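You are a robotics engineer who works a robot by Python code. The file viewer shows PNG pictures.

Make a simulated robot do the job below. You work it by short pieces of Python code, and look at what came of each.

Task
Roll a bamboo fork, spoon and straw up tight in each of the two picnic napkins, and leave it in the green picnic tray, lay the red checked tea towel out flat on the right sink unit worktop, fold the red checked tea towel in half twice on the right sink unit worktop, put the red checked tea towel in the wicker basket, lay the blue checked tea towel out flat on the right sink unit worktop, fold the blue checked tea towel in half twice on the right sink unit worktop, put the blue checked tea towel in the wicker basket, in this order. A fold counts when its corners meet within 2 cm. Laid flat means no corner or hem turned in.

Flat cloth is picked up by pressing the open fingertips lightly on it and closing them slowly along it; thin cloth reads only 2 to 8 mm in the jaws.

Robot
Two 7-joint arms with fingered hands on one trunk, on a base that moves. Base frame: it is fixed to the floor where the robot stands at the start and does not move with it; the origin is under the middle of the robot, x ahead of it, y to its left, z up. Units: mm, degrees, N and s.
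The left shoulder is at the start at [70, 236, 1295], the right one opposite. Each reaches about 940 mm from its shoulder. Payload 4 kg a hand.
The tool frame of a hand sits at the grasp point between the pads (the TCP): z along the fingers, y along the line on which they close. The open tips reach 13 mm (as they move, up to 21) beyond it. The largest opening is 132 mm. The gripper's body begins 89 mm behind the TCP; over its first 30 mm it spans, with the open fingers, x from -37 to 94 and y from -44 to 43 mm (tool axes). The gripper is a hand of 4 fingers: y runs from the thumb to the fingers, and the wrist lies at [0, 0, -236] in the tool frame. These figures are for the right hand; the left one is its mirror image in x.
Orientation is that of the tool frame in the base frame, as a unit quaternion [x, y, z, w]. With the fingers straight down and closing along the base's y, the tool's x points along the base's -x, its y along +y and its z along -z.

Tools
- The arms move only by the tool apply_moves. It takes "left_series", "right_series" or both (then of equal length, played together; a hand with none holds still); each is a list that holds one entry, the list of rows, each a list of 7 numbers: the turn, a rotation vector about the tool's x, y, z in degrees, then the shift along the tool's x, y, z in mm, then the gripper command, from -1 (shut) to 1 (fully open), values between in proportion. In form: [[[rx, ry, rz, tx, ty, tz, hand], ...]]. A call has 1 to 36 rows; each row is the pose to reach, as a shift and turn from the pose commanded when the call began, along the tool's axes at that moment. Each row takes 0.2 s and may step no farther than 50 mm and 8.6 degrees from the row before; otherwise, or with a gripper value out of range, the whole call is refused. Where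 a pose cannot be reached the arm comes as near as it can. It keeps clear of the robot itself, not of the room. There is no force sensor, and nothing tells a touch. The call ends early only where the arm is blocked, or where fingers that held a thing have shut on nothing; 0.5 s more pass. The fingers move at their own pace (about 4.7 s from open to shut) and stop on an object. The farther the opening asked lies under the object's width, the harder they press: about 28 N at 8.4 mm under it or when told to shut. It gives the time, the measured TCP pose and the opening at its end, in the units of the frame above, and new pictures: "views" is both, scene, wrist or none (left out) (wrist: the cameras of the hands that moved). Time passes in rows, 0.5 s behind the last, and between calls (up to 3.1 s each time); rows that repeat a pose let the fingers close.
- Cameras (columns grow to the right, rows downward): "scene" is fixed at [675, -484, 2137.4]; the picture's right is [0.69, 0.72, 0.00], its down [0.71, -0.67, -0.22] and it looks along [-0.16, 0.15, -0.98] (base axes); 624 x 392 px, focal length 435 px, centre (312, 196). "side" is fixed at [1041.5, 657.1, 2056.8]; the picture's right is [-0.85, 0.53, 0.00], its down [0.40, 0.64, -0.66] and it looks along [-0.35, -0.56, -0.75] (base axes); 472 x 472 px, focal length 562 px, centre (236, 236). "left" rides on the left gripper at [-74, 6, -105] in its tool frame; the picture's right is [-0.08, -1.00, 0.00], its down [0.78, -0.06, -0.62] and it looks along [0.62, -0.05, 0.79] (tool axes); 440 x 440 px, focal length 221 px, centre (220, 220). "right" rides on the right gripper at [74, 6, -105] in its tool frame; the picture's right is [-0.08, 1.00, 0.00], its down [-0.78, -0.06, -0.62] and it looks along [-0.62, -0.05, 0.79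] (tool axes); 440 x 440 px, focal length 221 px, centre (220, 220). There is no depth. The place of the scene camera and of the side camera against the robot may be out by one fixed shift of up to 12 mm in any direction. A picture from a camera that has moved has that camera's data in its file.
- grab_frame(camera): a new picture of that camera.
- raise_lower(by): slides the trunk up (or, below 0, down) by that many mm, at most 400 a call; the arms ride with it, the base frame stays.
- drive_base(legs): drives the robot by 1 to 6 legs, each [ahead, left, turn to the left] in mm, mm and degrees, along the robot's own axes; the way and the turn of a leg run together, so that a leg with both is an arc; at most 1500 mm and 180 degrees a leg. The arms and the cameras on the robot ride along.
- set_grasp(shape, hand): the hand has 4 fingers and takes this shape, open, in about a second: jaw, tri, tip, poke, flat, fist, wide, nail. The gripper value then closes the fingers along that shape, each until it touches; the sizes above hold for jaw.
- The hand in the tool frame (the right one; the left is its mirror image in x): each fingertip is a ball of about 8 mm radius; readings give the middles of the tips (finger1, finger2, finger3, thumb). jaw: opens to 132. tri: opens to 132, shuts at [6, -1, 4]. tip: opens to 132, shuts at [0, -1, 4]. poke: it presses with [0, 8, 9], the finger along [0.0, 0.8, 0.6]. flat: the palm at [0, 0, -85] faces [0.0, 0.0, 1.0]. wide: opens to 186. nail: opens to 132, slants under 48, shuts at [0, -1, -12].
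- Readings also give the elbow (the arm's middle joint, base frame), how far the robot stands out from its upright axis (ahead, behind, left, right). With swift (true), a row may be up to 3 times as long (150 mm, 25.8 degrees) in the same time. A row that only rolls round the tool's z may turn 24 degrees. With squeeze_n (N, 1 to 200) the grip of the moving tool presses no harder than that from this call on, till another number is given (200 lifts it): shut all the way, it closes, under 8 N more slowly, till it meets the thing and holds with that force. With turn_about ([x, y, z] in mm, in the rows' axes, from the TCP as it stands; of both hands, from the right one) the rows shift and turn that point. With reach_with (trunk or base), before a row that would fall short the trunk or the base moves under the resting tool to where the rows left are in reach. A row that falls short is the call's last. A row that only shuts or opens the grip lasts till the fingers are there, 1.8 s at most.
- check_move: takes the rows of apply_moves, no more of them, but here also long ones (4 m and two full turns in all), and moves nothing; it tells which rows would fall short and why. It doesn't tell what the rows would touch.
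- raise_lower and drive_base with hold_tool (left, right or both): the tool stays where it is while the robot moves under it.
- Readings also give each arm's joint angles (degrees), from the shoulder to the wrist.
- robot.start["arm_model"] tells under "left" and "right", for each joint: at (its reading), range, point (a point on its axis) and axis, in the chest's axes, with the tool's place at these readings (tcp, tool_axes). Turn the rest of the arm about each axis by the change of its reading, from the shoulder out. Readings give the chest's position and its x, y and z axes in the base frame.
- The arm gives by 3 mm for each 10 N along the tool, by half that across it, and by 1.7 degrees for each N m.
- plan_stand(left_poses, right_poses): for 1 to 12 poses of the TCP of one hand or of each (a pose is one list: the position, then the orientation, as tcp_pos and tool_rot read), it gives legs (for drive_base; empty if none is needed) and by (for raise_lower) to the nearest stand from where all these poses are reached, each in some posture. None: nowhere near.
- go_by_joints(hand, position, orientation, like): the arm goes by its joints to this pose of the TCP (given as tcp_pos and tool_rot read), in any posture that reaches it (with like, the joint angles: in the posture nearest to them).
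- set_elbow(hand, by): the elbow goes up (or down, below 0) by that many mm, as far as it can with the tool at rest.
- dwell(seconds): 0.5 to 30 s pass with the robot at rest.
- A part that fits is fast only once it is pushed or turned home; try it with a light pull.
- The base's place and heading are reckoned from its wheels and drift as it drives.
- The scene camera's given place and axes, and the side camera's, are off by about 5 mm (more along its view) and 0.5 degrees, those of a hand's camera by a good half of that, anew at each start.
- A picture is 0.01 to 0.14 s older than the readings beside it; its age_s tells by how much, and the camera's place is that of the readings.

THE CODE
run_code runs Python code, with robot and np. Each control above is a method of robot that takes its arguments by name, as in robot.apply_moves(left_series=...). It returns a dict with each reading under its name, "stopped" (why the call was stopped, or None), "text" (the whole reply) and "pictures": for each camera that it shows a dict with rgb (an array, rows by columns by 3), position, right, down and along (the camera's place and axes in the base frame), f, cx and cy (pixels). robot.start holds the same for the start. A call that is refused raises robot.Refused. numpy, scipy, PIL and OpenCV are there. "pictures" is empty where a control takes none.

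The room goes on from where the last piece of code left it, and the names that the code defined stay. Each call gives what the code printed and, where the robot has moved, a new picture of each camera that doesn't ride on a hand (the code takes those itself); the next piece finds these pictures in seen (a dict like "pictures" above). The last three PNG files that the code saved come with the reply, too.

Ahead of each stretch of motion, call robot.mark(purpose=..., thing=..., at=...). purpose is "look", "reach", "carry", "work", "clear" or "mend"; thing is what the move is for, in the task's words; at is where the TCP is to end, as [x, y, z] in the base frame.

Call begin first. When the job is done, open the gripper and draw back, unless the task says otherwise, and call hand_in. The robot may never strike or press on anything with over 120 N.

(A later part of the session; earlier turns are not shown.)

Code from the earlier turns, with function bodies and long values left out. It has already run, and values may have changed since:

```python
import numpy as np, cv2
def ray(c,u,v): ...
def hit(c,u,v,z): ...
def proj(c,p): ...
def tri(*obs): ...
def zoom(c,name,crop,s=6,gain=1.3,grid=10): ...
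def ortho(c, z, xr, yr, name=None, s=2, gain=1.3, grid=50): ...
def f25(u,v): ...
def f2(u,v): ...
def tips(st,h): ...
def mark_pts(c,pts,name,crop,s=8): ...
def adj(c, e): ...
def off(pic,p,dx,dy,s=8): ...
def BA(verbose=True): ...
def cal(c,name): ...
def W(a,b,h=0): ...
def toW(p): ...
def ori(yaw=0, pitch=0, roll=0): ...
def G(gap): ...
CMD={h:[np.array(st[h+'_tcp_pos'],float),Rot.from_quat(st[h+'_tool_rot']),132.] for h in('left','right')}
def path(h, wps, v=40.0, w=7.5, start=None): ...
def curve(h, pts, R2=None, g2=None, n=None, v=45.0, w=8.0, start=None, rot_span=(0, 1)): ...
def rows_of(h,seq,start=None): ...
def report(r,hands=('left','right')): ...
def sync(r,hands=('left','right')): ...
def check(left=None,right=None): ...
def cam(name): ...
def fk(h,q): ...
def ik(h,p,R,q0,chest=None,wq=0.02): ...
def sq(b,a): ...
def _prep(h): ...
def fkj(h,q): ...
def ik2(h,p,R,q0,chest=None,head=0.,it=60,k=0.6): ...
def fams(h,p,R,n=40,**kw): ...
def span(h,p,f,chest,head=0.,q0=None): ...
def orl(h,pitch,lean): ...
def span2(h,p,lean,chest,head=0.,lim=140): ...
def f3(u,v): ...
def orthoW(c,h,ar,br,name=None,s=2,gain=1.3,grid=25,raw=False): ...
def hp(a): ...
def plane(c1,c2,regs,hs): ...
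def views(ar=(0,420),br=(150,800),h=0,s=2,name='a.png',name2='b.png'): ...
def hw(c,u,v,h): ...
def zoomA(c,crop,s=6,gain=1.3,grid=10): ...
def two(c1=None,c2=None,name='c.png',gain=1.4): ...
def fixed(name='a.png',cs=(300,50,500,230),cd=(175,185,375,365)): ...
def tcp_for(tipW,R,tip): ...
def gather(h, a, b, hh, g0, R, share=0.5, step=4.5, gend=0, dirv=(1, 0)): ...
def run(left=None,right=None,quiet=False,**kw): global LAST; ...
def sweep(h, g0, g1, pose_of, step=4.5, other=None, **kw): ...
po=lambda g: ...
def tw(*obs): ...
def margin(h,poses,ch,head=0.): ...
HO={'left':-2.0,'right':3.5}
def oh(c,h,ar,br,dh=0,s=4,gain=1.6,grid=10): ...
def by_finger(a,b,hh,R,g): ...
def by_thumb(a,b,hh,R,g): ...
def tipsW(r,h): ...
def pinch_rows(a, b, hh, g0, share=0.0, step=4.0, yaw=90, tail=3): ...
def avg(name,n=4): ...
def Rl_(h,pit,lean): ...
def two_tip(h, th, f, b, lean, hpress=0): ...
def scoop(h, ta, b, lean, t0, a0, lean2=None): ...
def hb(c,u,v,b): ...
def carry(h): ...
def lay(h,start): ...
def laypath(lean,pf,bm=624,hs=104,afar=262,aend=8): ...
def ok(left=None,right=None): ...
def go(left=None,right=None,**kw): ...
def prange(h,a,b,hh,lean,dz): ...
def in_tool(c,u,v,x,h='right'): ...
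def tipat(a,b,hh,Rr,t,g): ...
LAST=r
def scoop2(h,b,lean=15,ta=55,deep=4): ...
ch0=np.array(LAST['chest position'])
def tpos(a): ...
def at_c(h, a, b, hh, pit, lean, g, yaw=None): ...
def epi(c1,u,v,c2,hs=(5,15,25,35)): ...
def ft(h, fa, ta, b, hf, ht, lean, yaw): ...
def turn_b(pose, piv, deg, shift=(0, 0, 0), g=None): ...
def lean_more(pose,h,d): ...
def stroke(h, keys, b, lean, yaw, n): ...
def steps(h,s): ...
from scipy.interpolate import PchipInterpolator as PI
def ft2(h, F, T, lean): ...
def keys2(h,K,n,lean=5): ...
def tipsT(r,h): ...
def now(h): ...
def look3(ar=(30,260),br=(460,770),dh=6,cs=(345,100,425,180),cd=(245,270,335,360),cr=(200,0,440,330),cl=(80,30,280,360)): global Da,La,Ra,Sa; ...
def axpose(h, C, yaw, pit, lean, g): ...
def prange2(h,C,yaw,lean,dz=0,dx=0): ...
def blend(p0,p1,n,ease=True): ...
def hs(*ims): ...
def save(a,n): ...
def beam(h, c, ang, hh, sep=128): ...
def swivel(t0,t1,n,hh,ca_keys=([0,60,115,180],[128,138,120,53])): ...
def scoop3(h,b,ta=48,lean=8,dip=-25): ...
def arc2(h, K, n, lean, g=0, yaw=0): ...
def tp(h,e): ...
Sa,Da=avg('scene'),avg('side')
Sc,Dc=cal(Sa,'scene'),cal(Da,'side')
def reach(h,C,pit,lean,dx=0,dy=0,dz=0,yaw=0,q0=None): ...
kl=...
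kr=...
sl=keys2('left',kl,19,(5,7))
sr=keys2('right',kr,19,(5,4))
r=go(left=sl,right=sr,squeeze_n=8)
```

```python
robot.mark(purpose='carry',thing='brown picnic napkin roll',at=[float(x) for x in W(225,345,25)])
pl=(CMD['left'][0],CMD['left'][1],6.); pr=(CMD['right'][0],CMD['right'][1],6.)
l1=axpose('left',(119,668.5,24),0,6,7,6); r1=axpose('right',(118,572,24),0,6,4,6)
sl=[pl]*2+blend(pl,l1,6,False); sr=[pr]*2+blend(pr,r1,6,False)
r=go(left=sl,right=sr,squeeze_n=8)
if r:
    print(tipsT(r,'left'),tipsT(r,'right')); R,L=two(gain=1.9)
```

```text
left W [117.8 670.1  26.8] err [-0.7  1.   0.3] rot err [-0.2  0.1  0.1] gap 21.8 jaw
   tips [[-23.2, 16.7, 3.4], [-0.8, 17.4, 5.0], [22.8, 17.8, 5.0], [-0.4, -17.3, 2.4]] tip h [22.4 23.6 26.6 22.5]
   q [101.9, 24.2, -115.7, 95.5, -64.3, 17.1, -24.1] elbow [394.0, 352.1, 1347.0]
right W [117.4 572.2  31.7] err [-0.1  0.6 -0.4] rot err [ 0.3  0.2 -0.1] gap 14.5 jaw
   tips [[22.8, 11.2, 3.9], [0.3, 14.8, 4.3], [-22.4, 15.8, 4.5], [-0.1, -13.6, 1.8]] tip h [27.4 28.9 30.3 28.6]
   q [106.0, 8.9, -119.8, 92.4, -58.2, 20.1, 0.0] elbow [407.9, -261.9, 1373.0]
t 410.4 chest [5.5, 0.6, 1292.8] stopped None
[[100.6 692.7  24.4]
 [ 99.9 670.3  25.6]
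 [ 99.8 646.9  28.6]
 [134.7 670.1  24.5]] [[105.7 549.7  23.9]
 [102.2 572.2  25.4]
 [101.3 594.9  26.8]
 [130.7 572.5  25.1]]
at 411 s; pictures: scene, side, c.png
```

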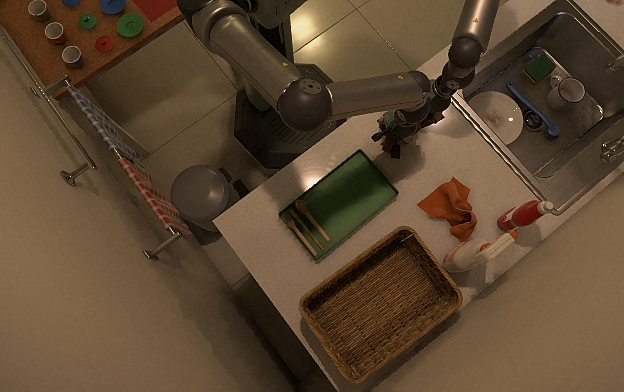

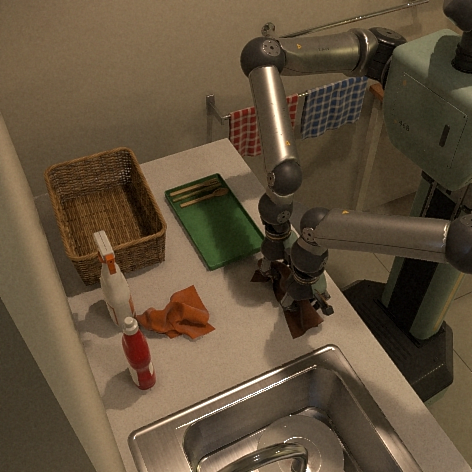

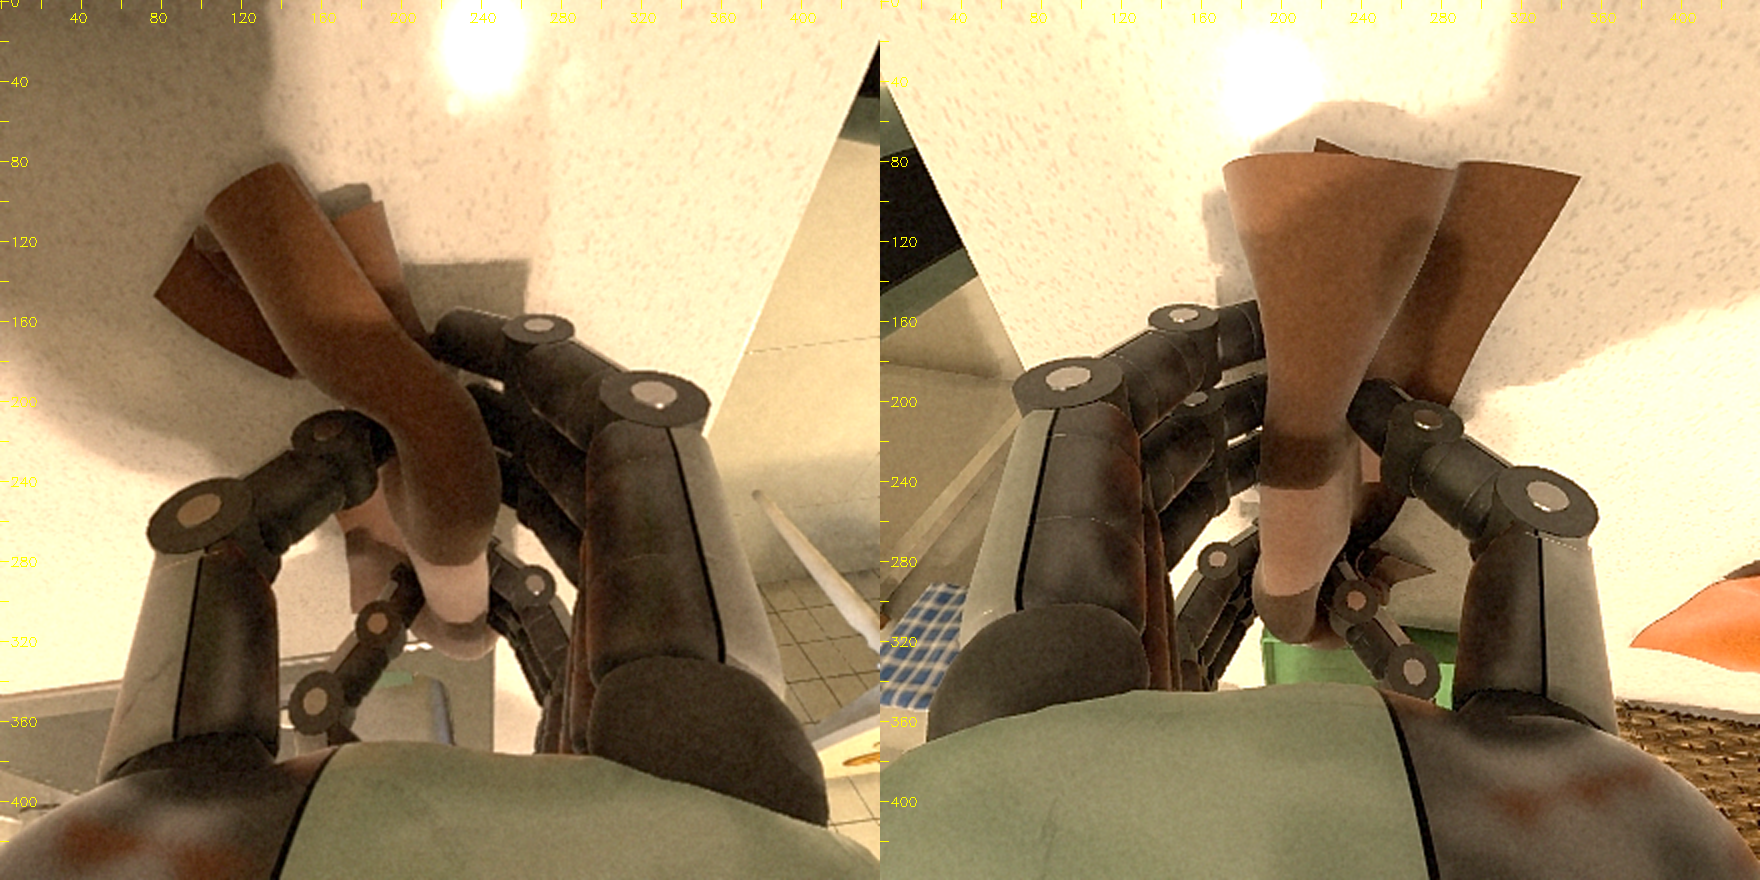

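```python
def both_path(K,n,db,leanL,leanR,gL,gR,yaw=0):
    # K rows (a,b of the left pinch,h,pitch); the right pinch stands db to the right
    K=np.array(K,float); d=np.r_[0,np.cumsum(np.linalg.norm(np.diff(K[:,:3],axis=0),axis=1))]; f=PI(d,K); sl=[];sr=[]
    for t in np.linspace(0,1,n+1)[1:]:
        e=0.6*t+0.4*(3*t*t-2*t**3); k=f(e*d[-1])
        sl.append(axpose('left',k[:3],yaw,k[3],np.interp(e,[0,1],leanL),gL)); sr.append(axpose('right',k[:3]-[0,db,0],yaw,k[3],np.interp(e,[0,1],leanR),gR))
    return sl,sr
sl,sr=both_path([(119,668.5,24,6),(112,655,65,10),(85,560,85,15),(62,440,85,20),(58,397,75,22)],20,96.5,(7,13),(4,0),6,6)
print(steps('left',sl))
r=go(left=sl,right=sr)
if r:
    print(tipsT(r,'left'),tipsT(r,'right')); R,L=two(gain=1.9); S,D=fixed(cs=(270,90,420,240), cd=(190,150,340,300))
```

```text
[(12, 1.1, 6), (14, 1.2, 6), (13, 1.2, 6), (10, 1.1, 6), (13, 1.0, 6), (16, 0.9, 6), (19, 0.9, 6), (21, 0.9, 6), (20, 0.9, 6), (19, 0.9, 6), (19, 0.9, 6), (19, 0.8, 6), (18, 0.8, 6), (18, 0.8, 6), (17, 0.7, 6), (16, 0.7, 6), (14, 0.7, 6), (13, 0.7, 6), (12, 0.6, 6), (10, 0.5, 6)]
left W [ 59.3 398.5  78.1] err [0.6 0.5 0.7] rot err [0.1 0.2 0.2] gap 21.1 jaw
   tips [[-23.2, 16.7, 3.4], [-0.7, 17.4, 5.0], [22.8, 17.8, 5.0], [-0.4, -17.3, 2.4]] tip h [76.3 79.9 85.  69.4]
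   q [98.3, -9.6, -105.4, 70.2, -67.9, 37.3, -9.2] elbow [405.0, 148.2, 1334.0]
right W [ 59.4 301.1  82.9] err [ 0.7  0.6 -0.1] rot err [ 0.1 -0.   0. ] gap 9.2 jaw
   tips [[23.8, 10.5, 4.3], [0.8, 13.0, 5.3], [-22.9, 15.4, 4.7], [0.1, -12.8, 2.5]] tip h [82.8 82.8 84.3 75.8]
   q [119.8, 40.3, -133.7, 108.2, -70.6, 34.2, -25.3] elbow [322.9, -443.0, 1413.1]
t 416.6 chest [4.9, -2.0, 1292.7] stopped None
[[ 40.6 420.4  78.3]
 [ 41.2 398.1  81.9]
 [ 42.8 375.3  87. ]
 [ 74.4 398.3  71.4]] [[ 48.1 277.3  79.3]
 [ 45.4 300.3  79.3]
 [ 43.4 324.   80.8]
 [ 70.4 301.   72.3]]
at 417 s; pictures: scene, side, c.png, a.png
```

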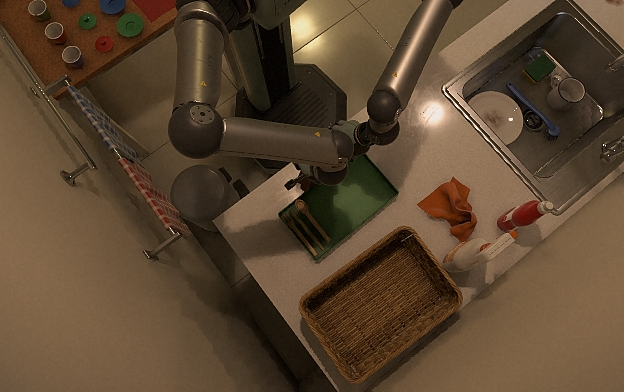

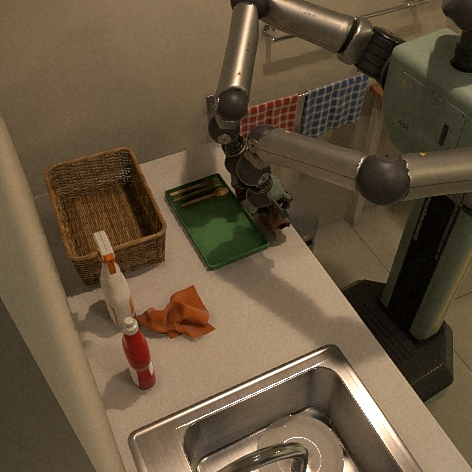

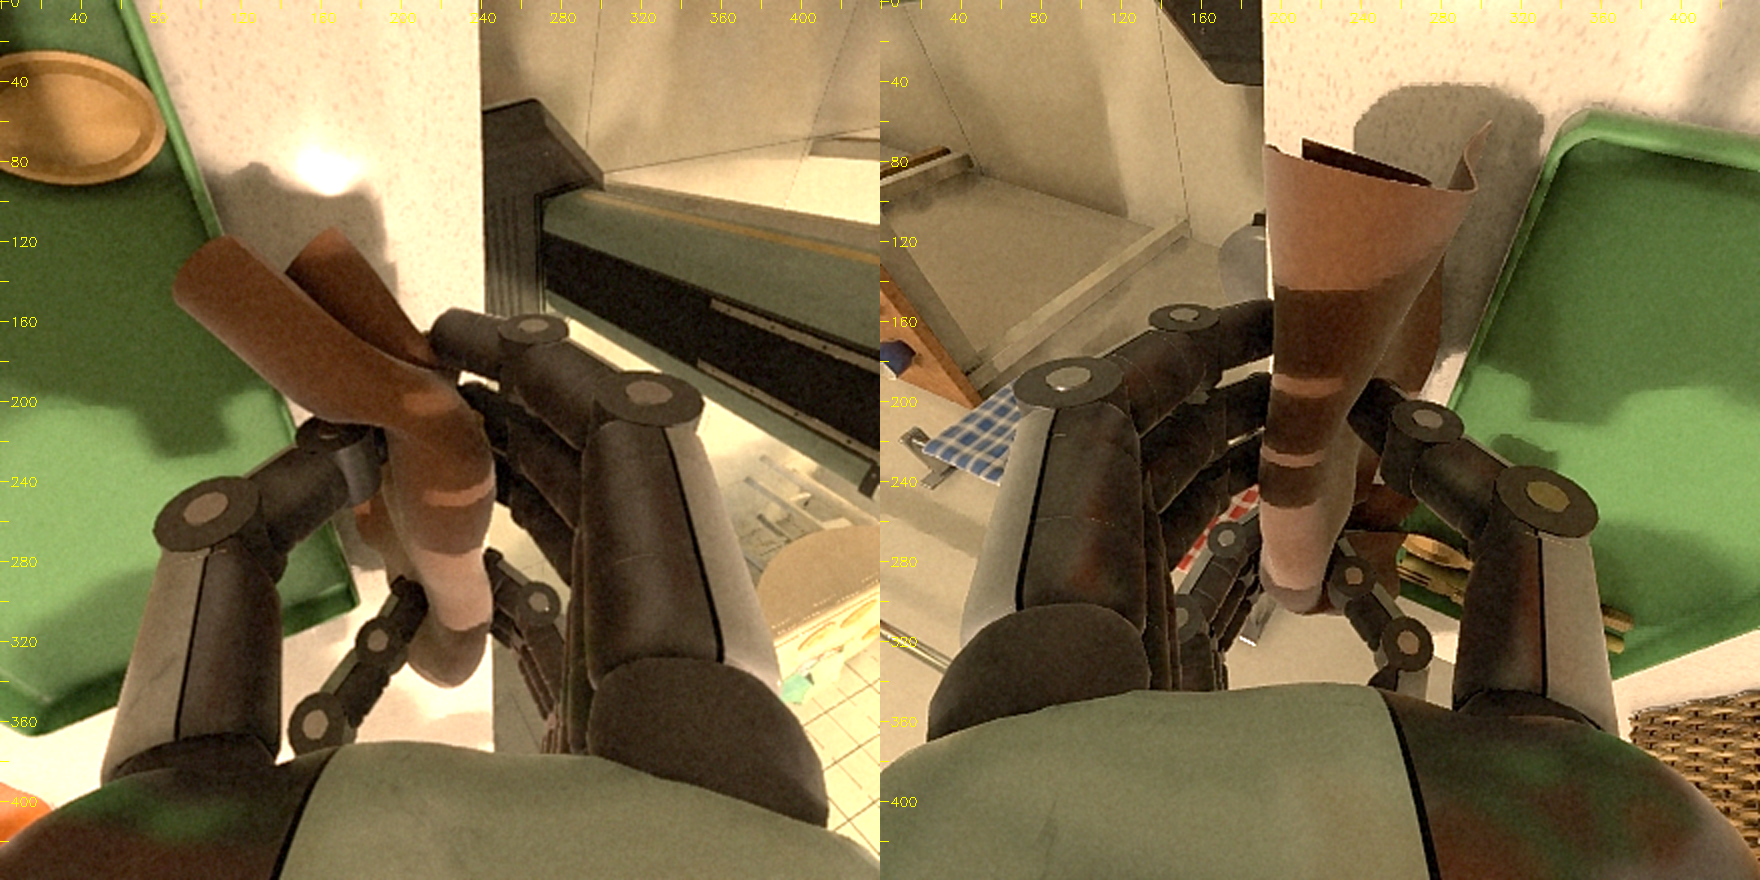

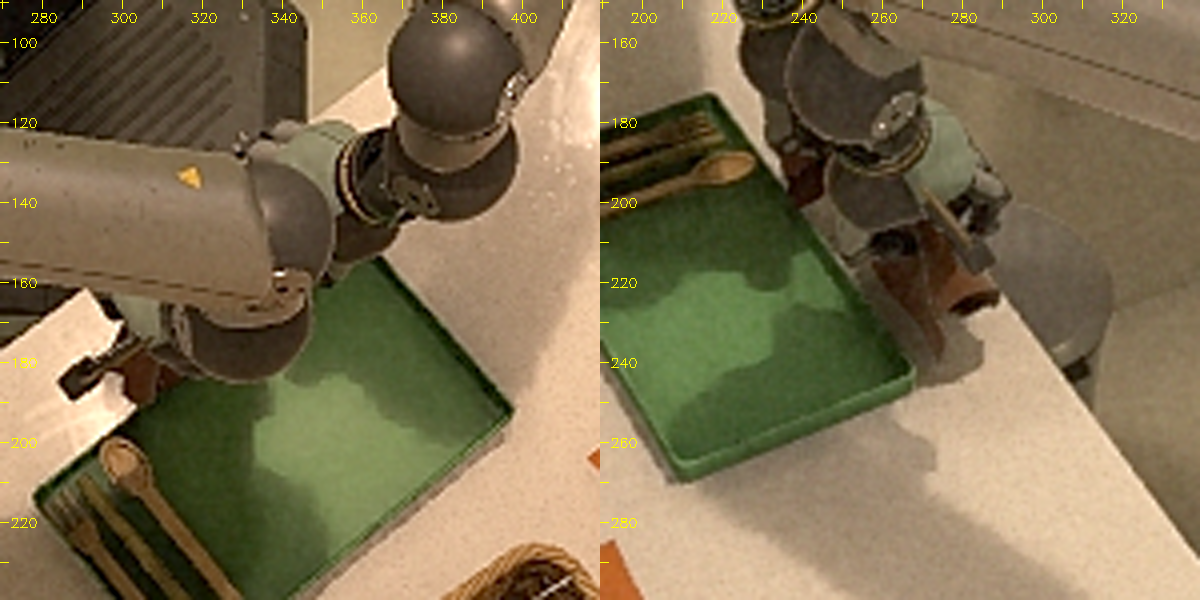

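```python
Ra,La,Sa,Da=avg('right'),avg('left'),avg('scene'),avg('side')
Sc,Dc,Lc,Rc=cal(Sa,'scene'),cal(Da,'side'),cal(La,'left'),cal(Ra,'right')
save(hs(zoomA(Da,(245,190,305,250),12,2.2,5),zoomA(Sa,(280,160,330,210),12,2.2,5)),'a.png')
print('flare corner',tw((Lc,304,60),(Dc,274,240)),'end',tw((Lc,193,72),(Dc,289,223)),tw((Lc,296,94),(Dc,271,222)))
```

```text
flare corner (array([ 80., 462.,  21.]), [1.0, 1.0]) end (array([ 39., 462.,  68.]), [0.0, 0.0]) (array([ 90., 469.,  99.]), [7.1, 7.1])
at 417 s; pictures: a.png
```

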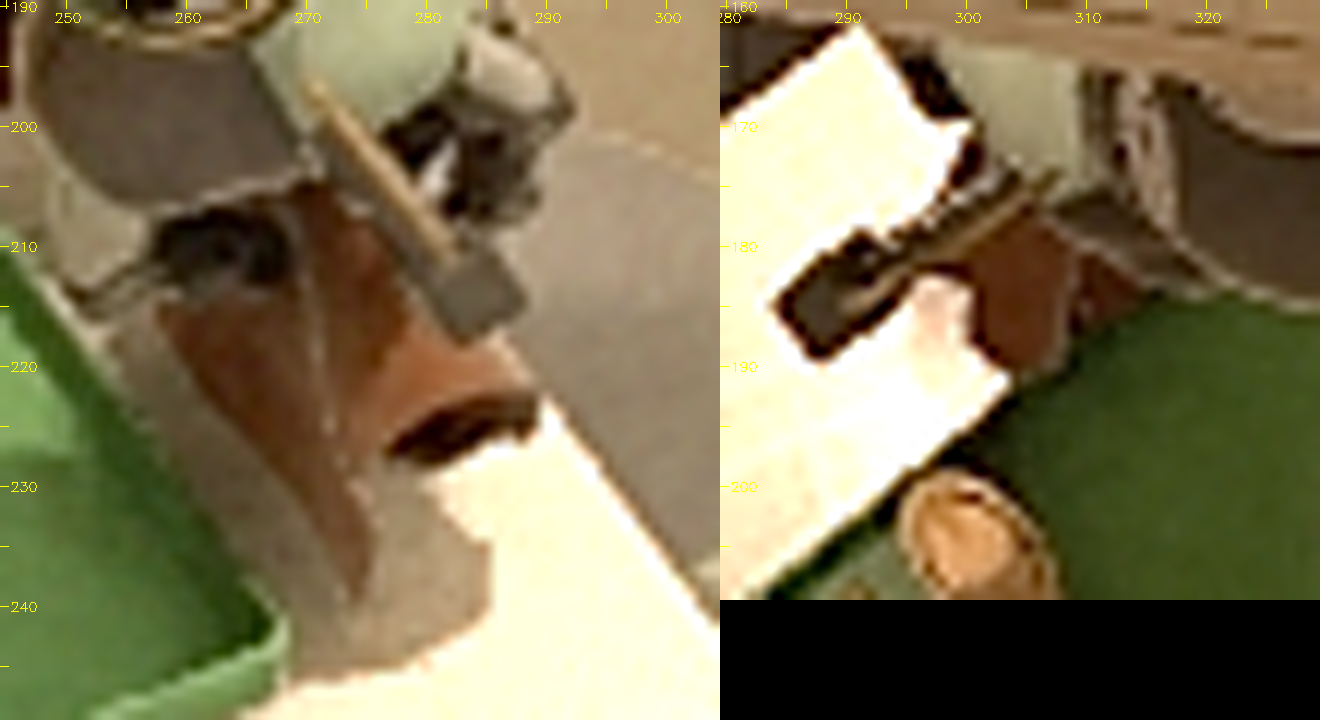

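```python
K=[(58,397,75,22),(62,392,50,24),(84,391,43,24),(114,391,42,20),(148,391,28,12),(188,391,20,4),(226,391,19,-4)]
sl,sr=both_path(K,22,96.5,(13,15),(0,0),12,10)
print(steps('left',sl))
r=go(left=sl,right=sr)
if r:
    print(tipsT(r,'left'),tipsT(r,'right')); R,L=two(gain=1.9); S,D=fixed(cs=(270,110,420,260), cd=(150,150,300,300))
```

```text
[(7, 0.7, 12), (8, 0.7, 12), (7, 0.5, 12), (5, 0.2, 12), (8, 0.1, 12), (11, 0.1, 12), (10, 0.3, 12), (10, 1.4, 12), (10, 1.8, 12), (10, 1.9, 12), (11, 2.4, 12), (11, 2.5, 12), (10, 2.3, 12), (10, 2.0, 12), (10, 1.9, 12), (10, 1.9, 12), (9, 1.9, 12), (9, 1.8, 12), (8, 1.7, 12), (7, 1.6, 12), (7, 1.4, 12), (6, 1.3, 12)]
left W [211.4 391.6  29.3] err [-13.3  -0.6   8. ] rot err [-1.1  0.  -0.1] gap 17.4 jaw
   tips [[-22.6, 22.0, 6.5], [-0.1, 21.2, 5.5], [23.1, 21.0, 5.4], [0.2, -12.3, 2.0]] tip h [16.1 22.9 29.  28. ]
   q [95.6, -17.2, -117.7, 49.9, -53.9, 26.1, -19.7] elbow [392.9, 106.0, 1310.1]
right W [212.9 294.7  31.3] err [-11.7   0.2   4.4] rot err [-0.7  0.2 -0.1] gap 13.6 jaw
   tips [[22.5, 19.0, 5.5], [0.0, 18.3, 6.6], [-23.3, 19.3, 7.4], [0.0, -15.6, 3.2]] tip h [24.8 23.7 22.8 29. ]
   q [106.8, 40.0, -124.9, 91.8, -64.3, 9.4, -33.7] elbow [345.1, -439.1, 1357.9]
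t 421.5 chest [-5.6, 0.0, 1293.1] stopped None
[[190.1 411.8  18.1]
 [190.5 390.3  24.9]
 [190.4 367.9  31. ]
 [223.8 390.8  30. ]] [[194.3 272.2  21.3]
 [195.  294.7  20.2]
 [194.1 318.   19.3]
 [228.7 294.7  25.5]]
at 423 s; pictures: scene, side, c.png, a.png
```

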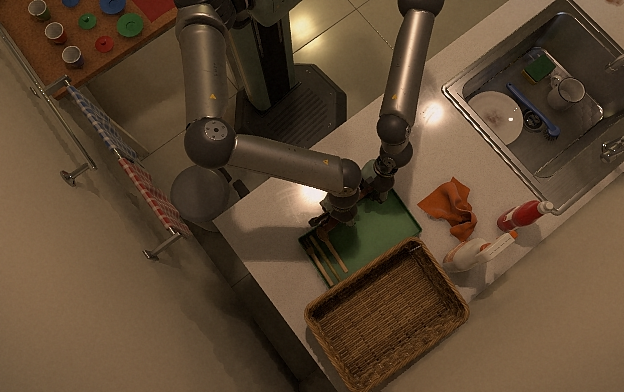

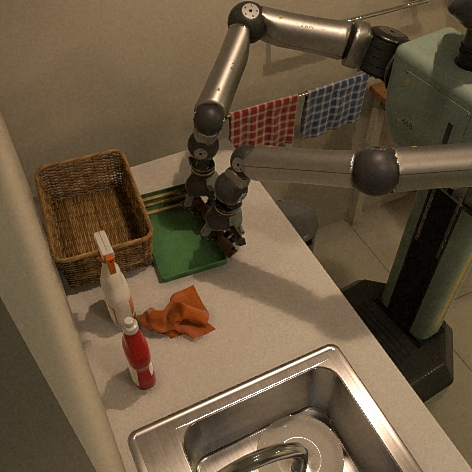

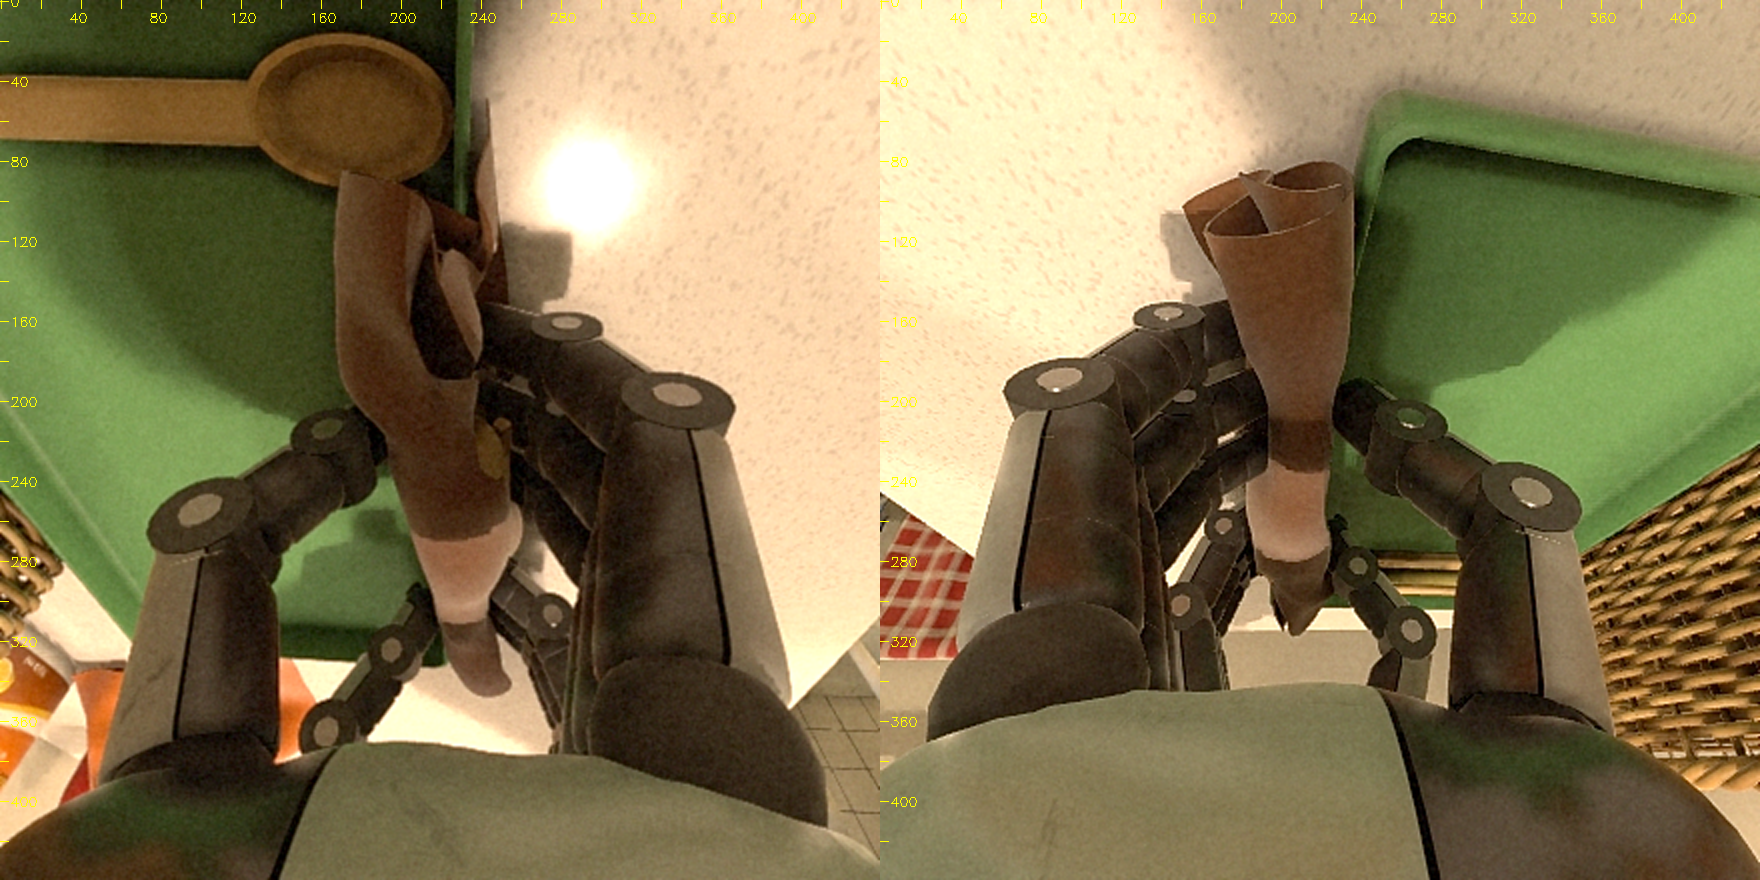

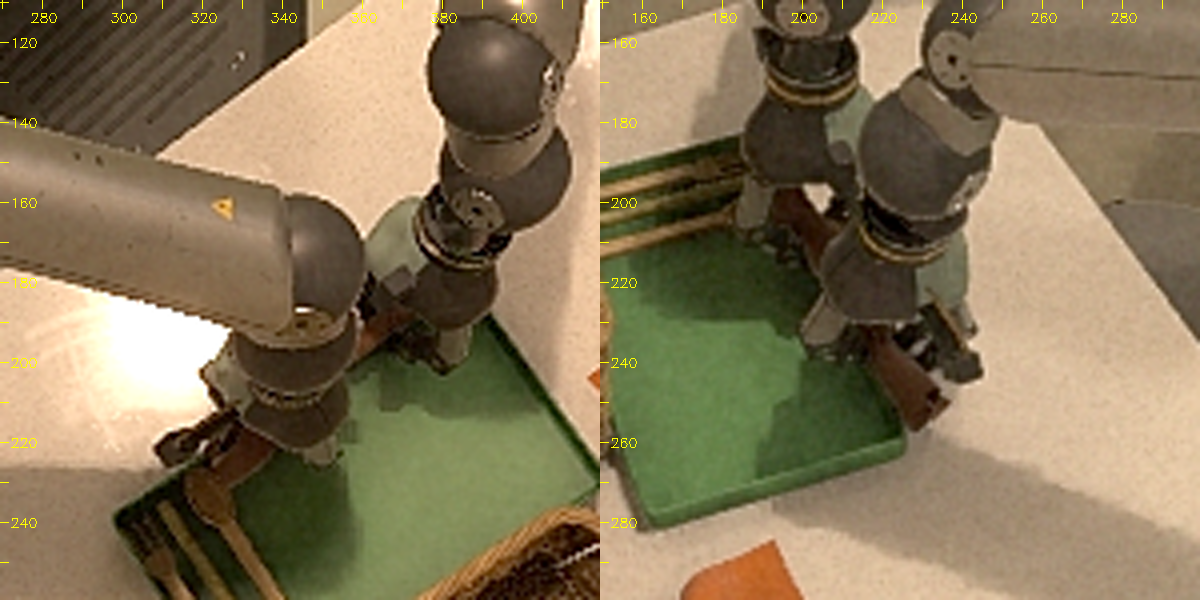

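```python
robot.mark(purpose='mend',thing='green picnic tray',at=[float(x) for x in W(200,345,28)])
sl=blend(CMD['left'],axpose('left',(203,391,27),0,-2,15,12),4); sr=blend(CMD['right'],axpose('right',(203,294.5,25),0,-2,0,10),4)
r=go(left=sl,right=sr)
if r:
    print(tipsT(r,'left'),tipsT(r,'right')); print(r['text'].splitlines()[-4:])
    Ra,La,Sa,Da=avg('right'),avg('left'),avg('scene'),avg('side'); two(Ra,La,gain=1.7)
    Sc,Dc,Lc,Rc=cal(Sa,'scene'),cal(Da,'side'),cal(La,'left'),cal(Ra,'right')
    save(hs(orthoW(Sc,15,(150,450),(120,520),s=2,grid=20,gain=1.8),orthoW(Dc,15,(150,450),(120,520),s=2,grid=20,gain=1.6)),'b.png')
    S0=robot.start['pictures']['scene']; D0=robot.start['pictures']['side']
    save(np.vstack([hs(zoomA(S0,(260,130,520,392),3,1.6),zoomA(Sa,(260,130,520,392),3,1.6))]),'a.png')
```

```text
left W [202.6 392.9  30.2] err [0.7 0.7 0.9] rot err [ 0.1 -0.2  0.2] gap 15.4 jaw
   tips [[-22.7, 14.9, 5.1], [-0.1, 15.6, 5.4], [23.0, 15.5, 5.9], [0.8, -15.0, 2.7]] tip h [18.9 24.4 29.8 28.4]
   q [96.7, -14.3, -115.0, 56.8, -54.8, 22.7, -17.4] elbow [398.8, 122.0, 1319.0]
right W [201.9 295.   33.8] err [0.  0.5 0.8] rot err [ 0.  -0.2 -0.1] gap 10.6 jaw
   tips [[22.0, 11.7, 4.9], [0.2, 12.1, 5.0], [-23.1, 13.8, 4.1], [-0.1, -12.0, 3.1]] tip h [28.4 28.4 29.3 31.1]
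   q [108.0, 42.2, -124.1, 96.3, -65.7, 9.0, -31.8] elbow [337.1, -450.0, 1361.9]
t 424.5 chest [5.5, -2.3, 1292.9] stopped None
[[188.1 413.6  20.9]
 [187.2 391.6  26.4]
 [187.  369.2  31.8]
 [217.6 391.4  30.4]] [[190.4 273.   24.9]
 [189.9 294.8  24.9]
 [188.2 318.1  25.8]
 [214.  295.1  27.6]]
['robot x, y, heading: [-0.2, -1.2, -0.2]', 'stands out: [640.0, 290.0, 300.0, 540.0]', 'chest position: [5.5, -2.3, 1292.9]', 'chest axes: [[1.0, 0.0001, -0.0041], [-0.0001, 1.0, 0.0018], [0.0041, -0.0018, 1.0]]']
at 426 s; pictures: scene, side, c.png, b.png, a.png
```

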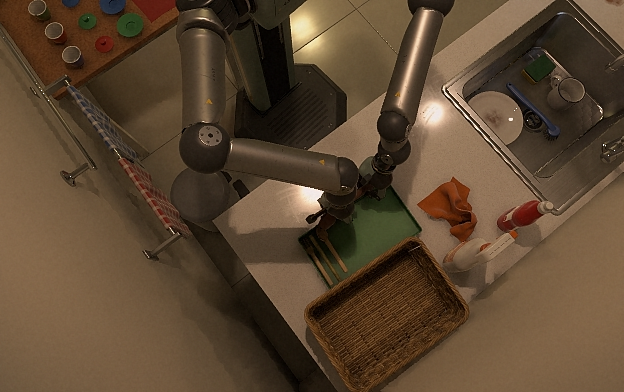

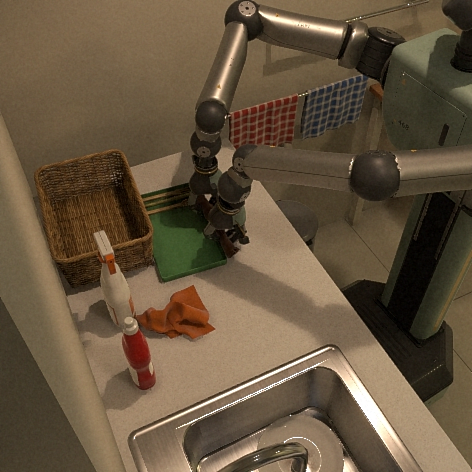

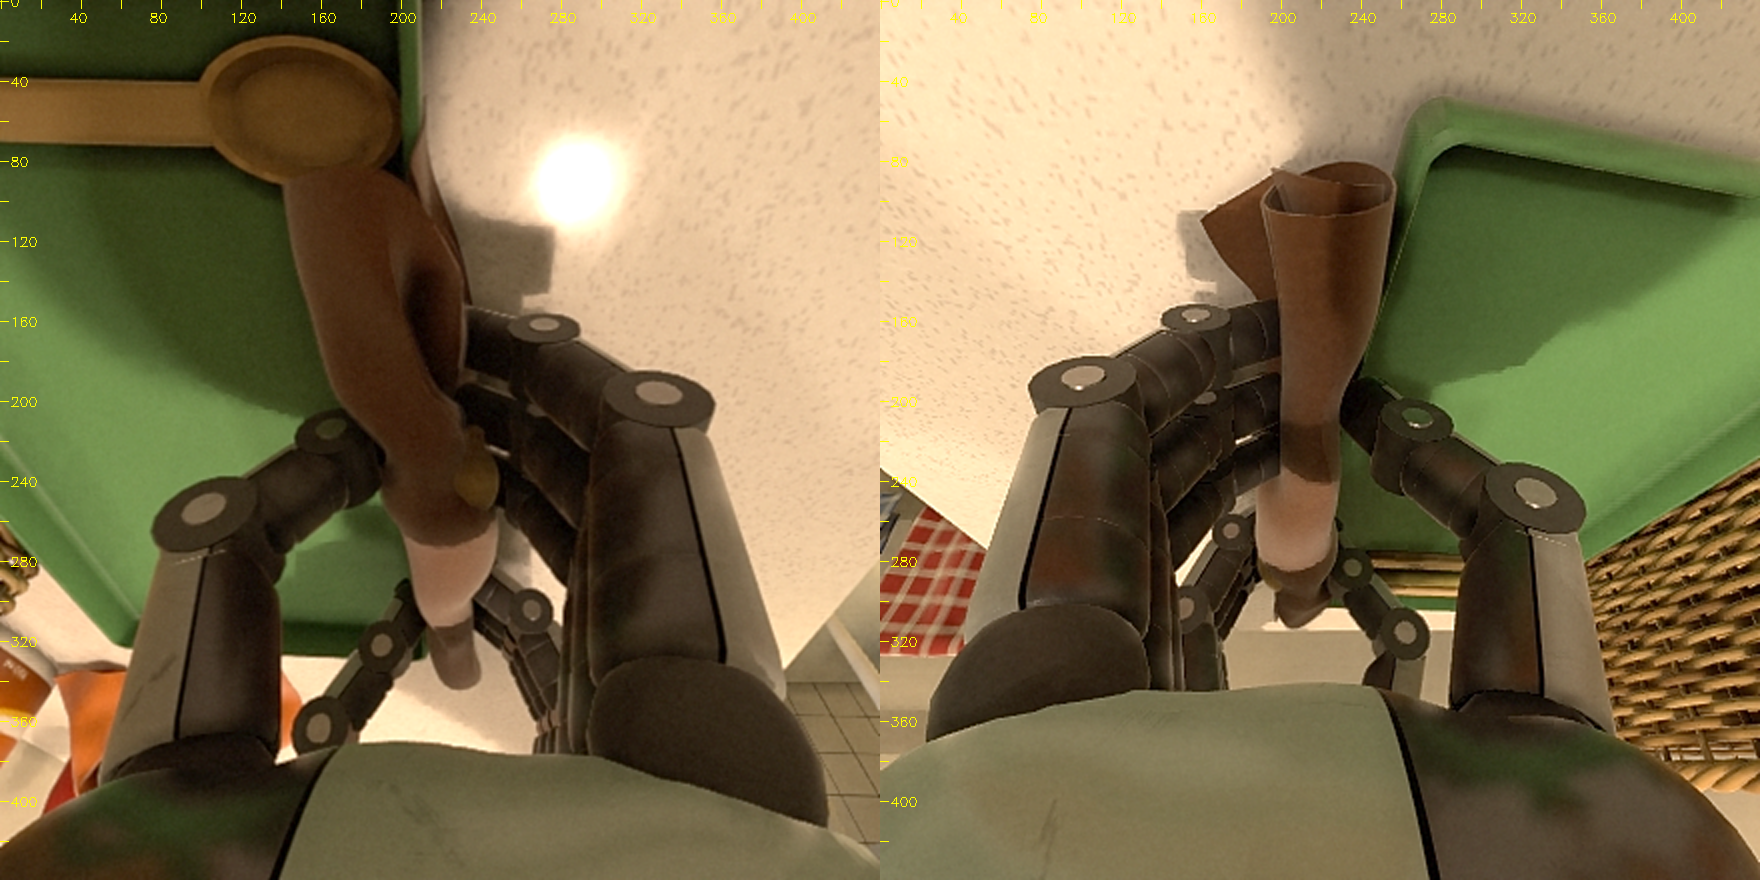

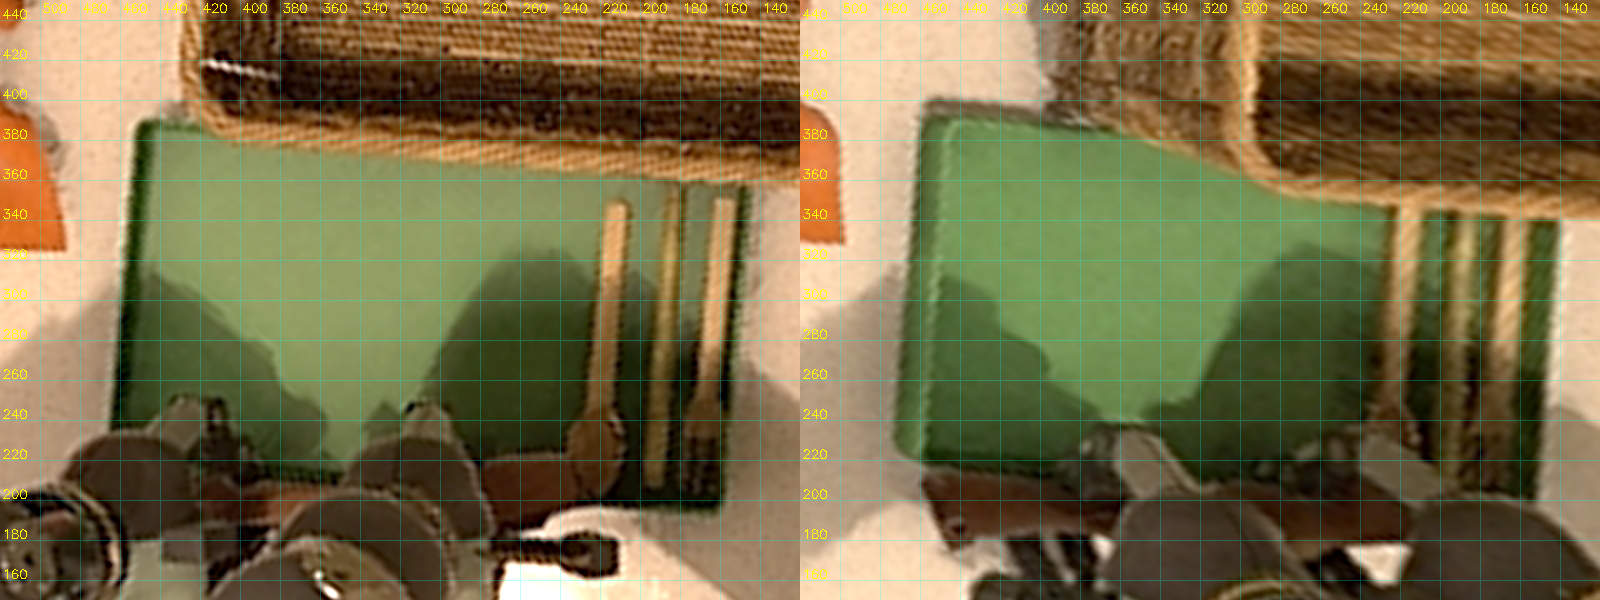

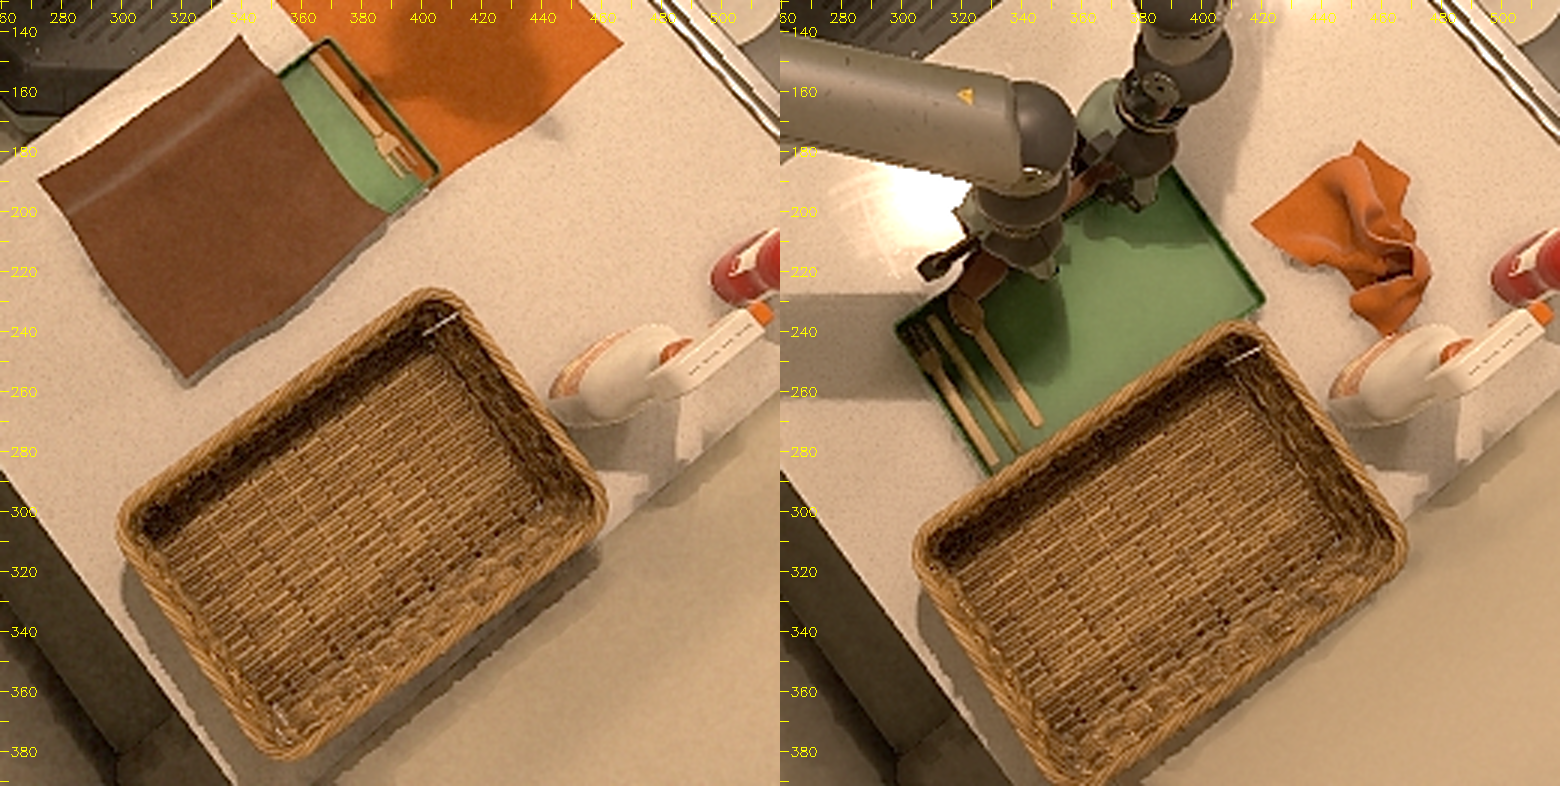

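```python
sl=arc2('left',[(203,391,27,-2),(203,391,46,-2),(220,390,55,-4),(239,389,48,-6),(241,389,31,-6)],12,16,12)
sr=arc2('right',[(203,294.5,25,-2),(200,294.5,45,-2),(214,293.5,54,-4),(231,292.5,47,-6),(233,292.5,30,-6)],12,0,10)
r=go(left=sl,right=sr)
if r:
    print(tipsT(r,'left'),tipsT(r,'right')); R,L=two(gain=1.7); S,D=fixed(cs=(270,140,420,290), cd=(130,160,280,310))
```

```text
left W [239.6 391.   36.3] err [0.1 0.7 3.1] rot err [-0.1 -0.2  0. ] gap 12.1 jaw
   tips [[-23.5, 9.2, 4.0], [1.1, 12.2, 4.6], [23.3, 13.3, 4.9], [-0.3, -14.1, 3.3]] tip h [25.2 30.9 36.5 34.5]
   q [96.3, -16.5, -117.0, 49.7, -52.7, 23.7, -20.7] elbow [394.8, 109.9, 1315.0]
right W [231.4 292.1  38.3] err [-0.1 -0.4  0.4] rot err [ 0.1 -0.2 -0.1] gap 9.2 jaw
   tips [[23.0, 13.9, 4.9], [0.2, 13.7, 5.0], [-23.4, 12.7, 6.7], [-0.3, -13.7, 4.0]] tip h [31.9 31.9 30.4 35.8]
   q [107.5, 41.8, -123.3, 93.2, -64.3, 6.6, -33.8] elbow [339.0, -447.1, 1359.9]
t 429.9 chest [5.1, -2.3, 1292.9] stopped None
[[231.6 412.5  27.2]
 [227.9 388.7  32.9]
 [226.2 367.2  38.5]
 [254.  390.4  36.5]] [[218.2 269.   28.4]
 [218.3 291.8  28.4]
 [219.4 315.4  26.9]
 [245.4 292.4  32.3]]
at 431 s; pictures: scene, side, c.png, a.png
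```

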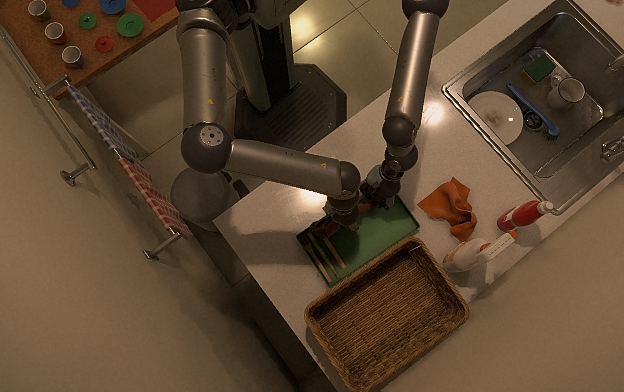

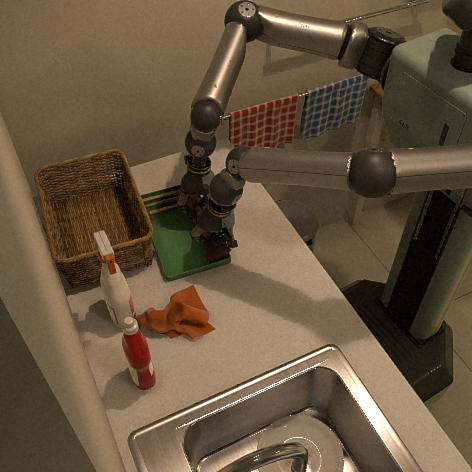

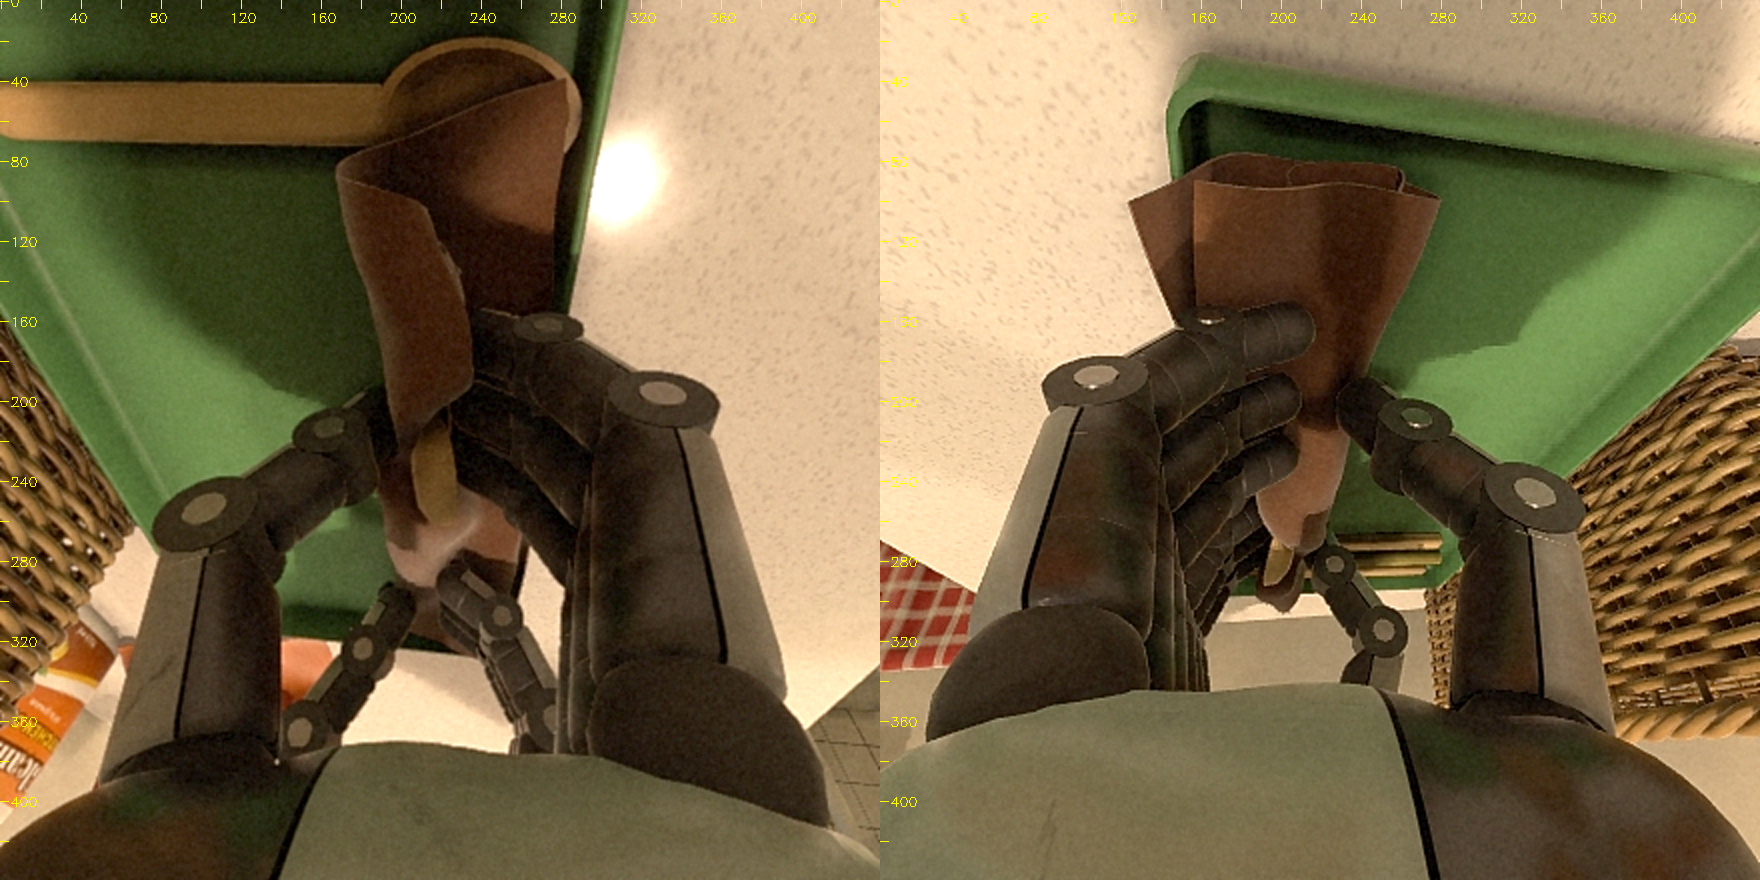

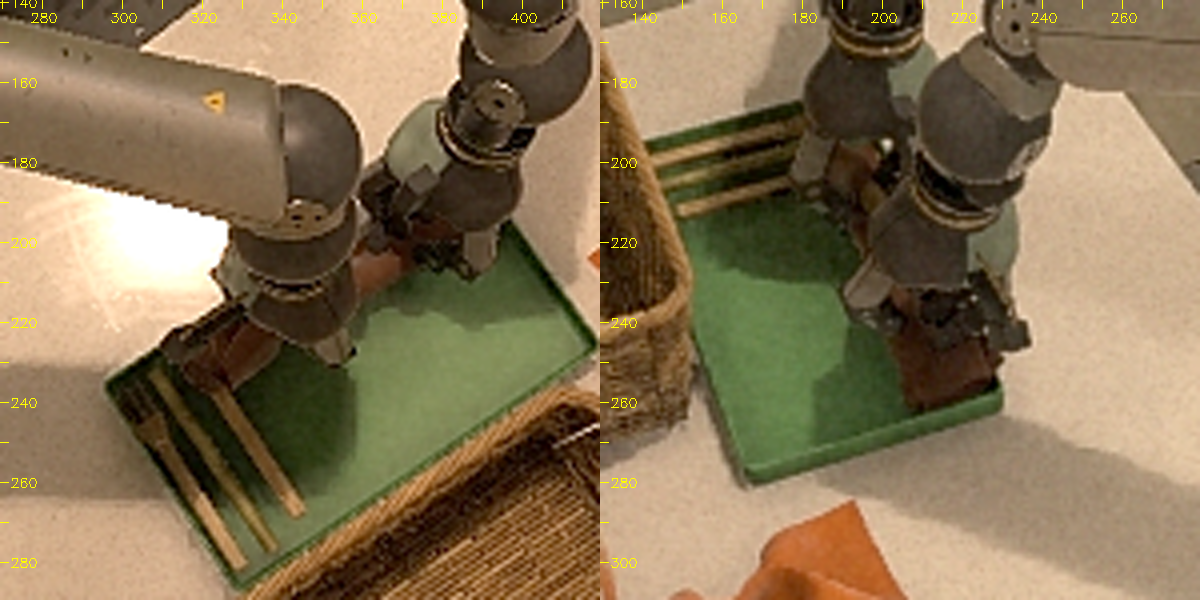

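```python
S,D=fixed(cs=(270,100,470,300),cd=(110,130,310,330))
cr,cl=two()
for h in CMD: print(h,np.round(now(h),1),CMD[h][2])
```

```text
left [226.1 388.9  29.  255.9 389.1  33. ] 12.0
right [219.1 292.5  28.  246.9 292.5  32. ] 10.0
at 431 s; pictures: a.png, c.png
```

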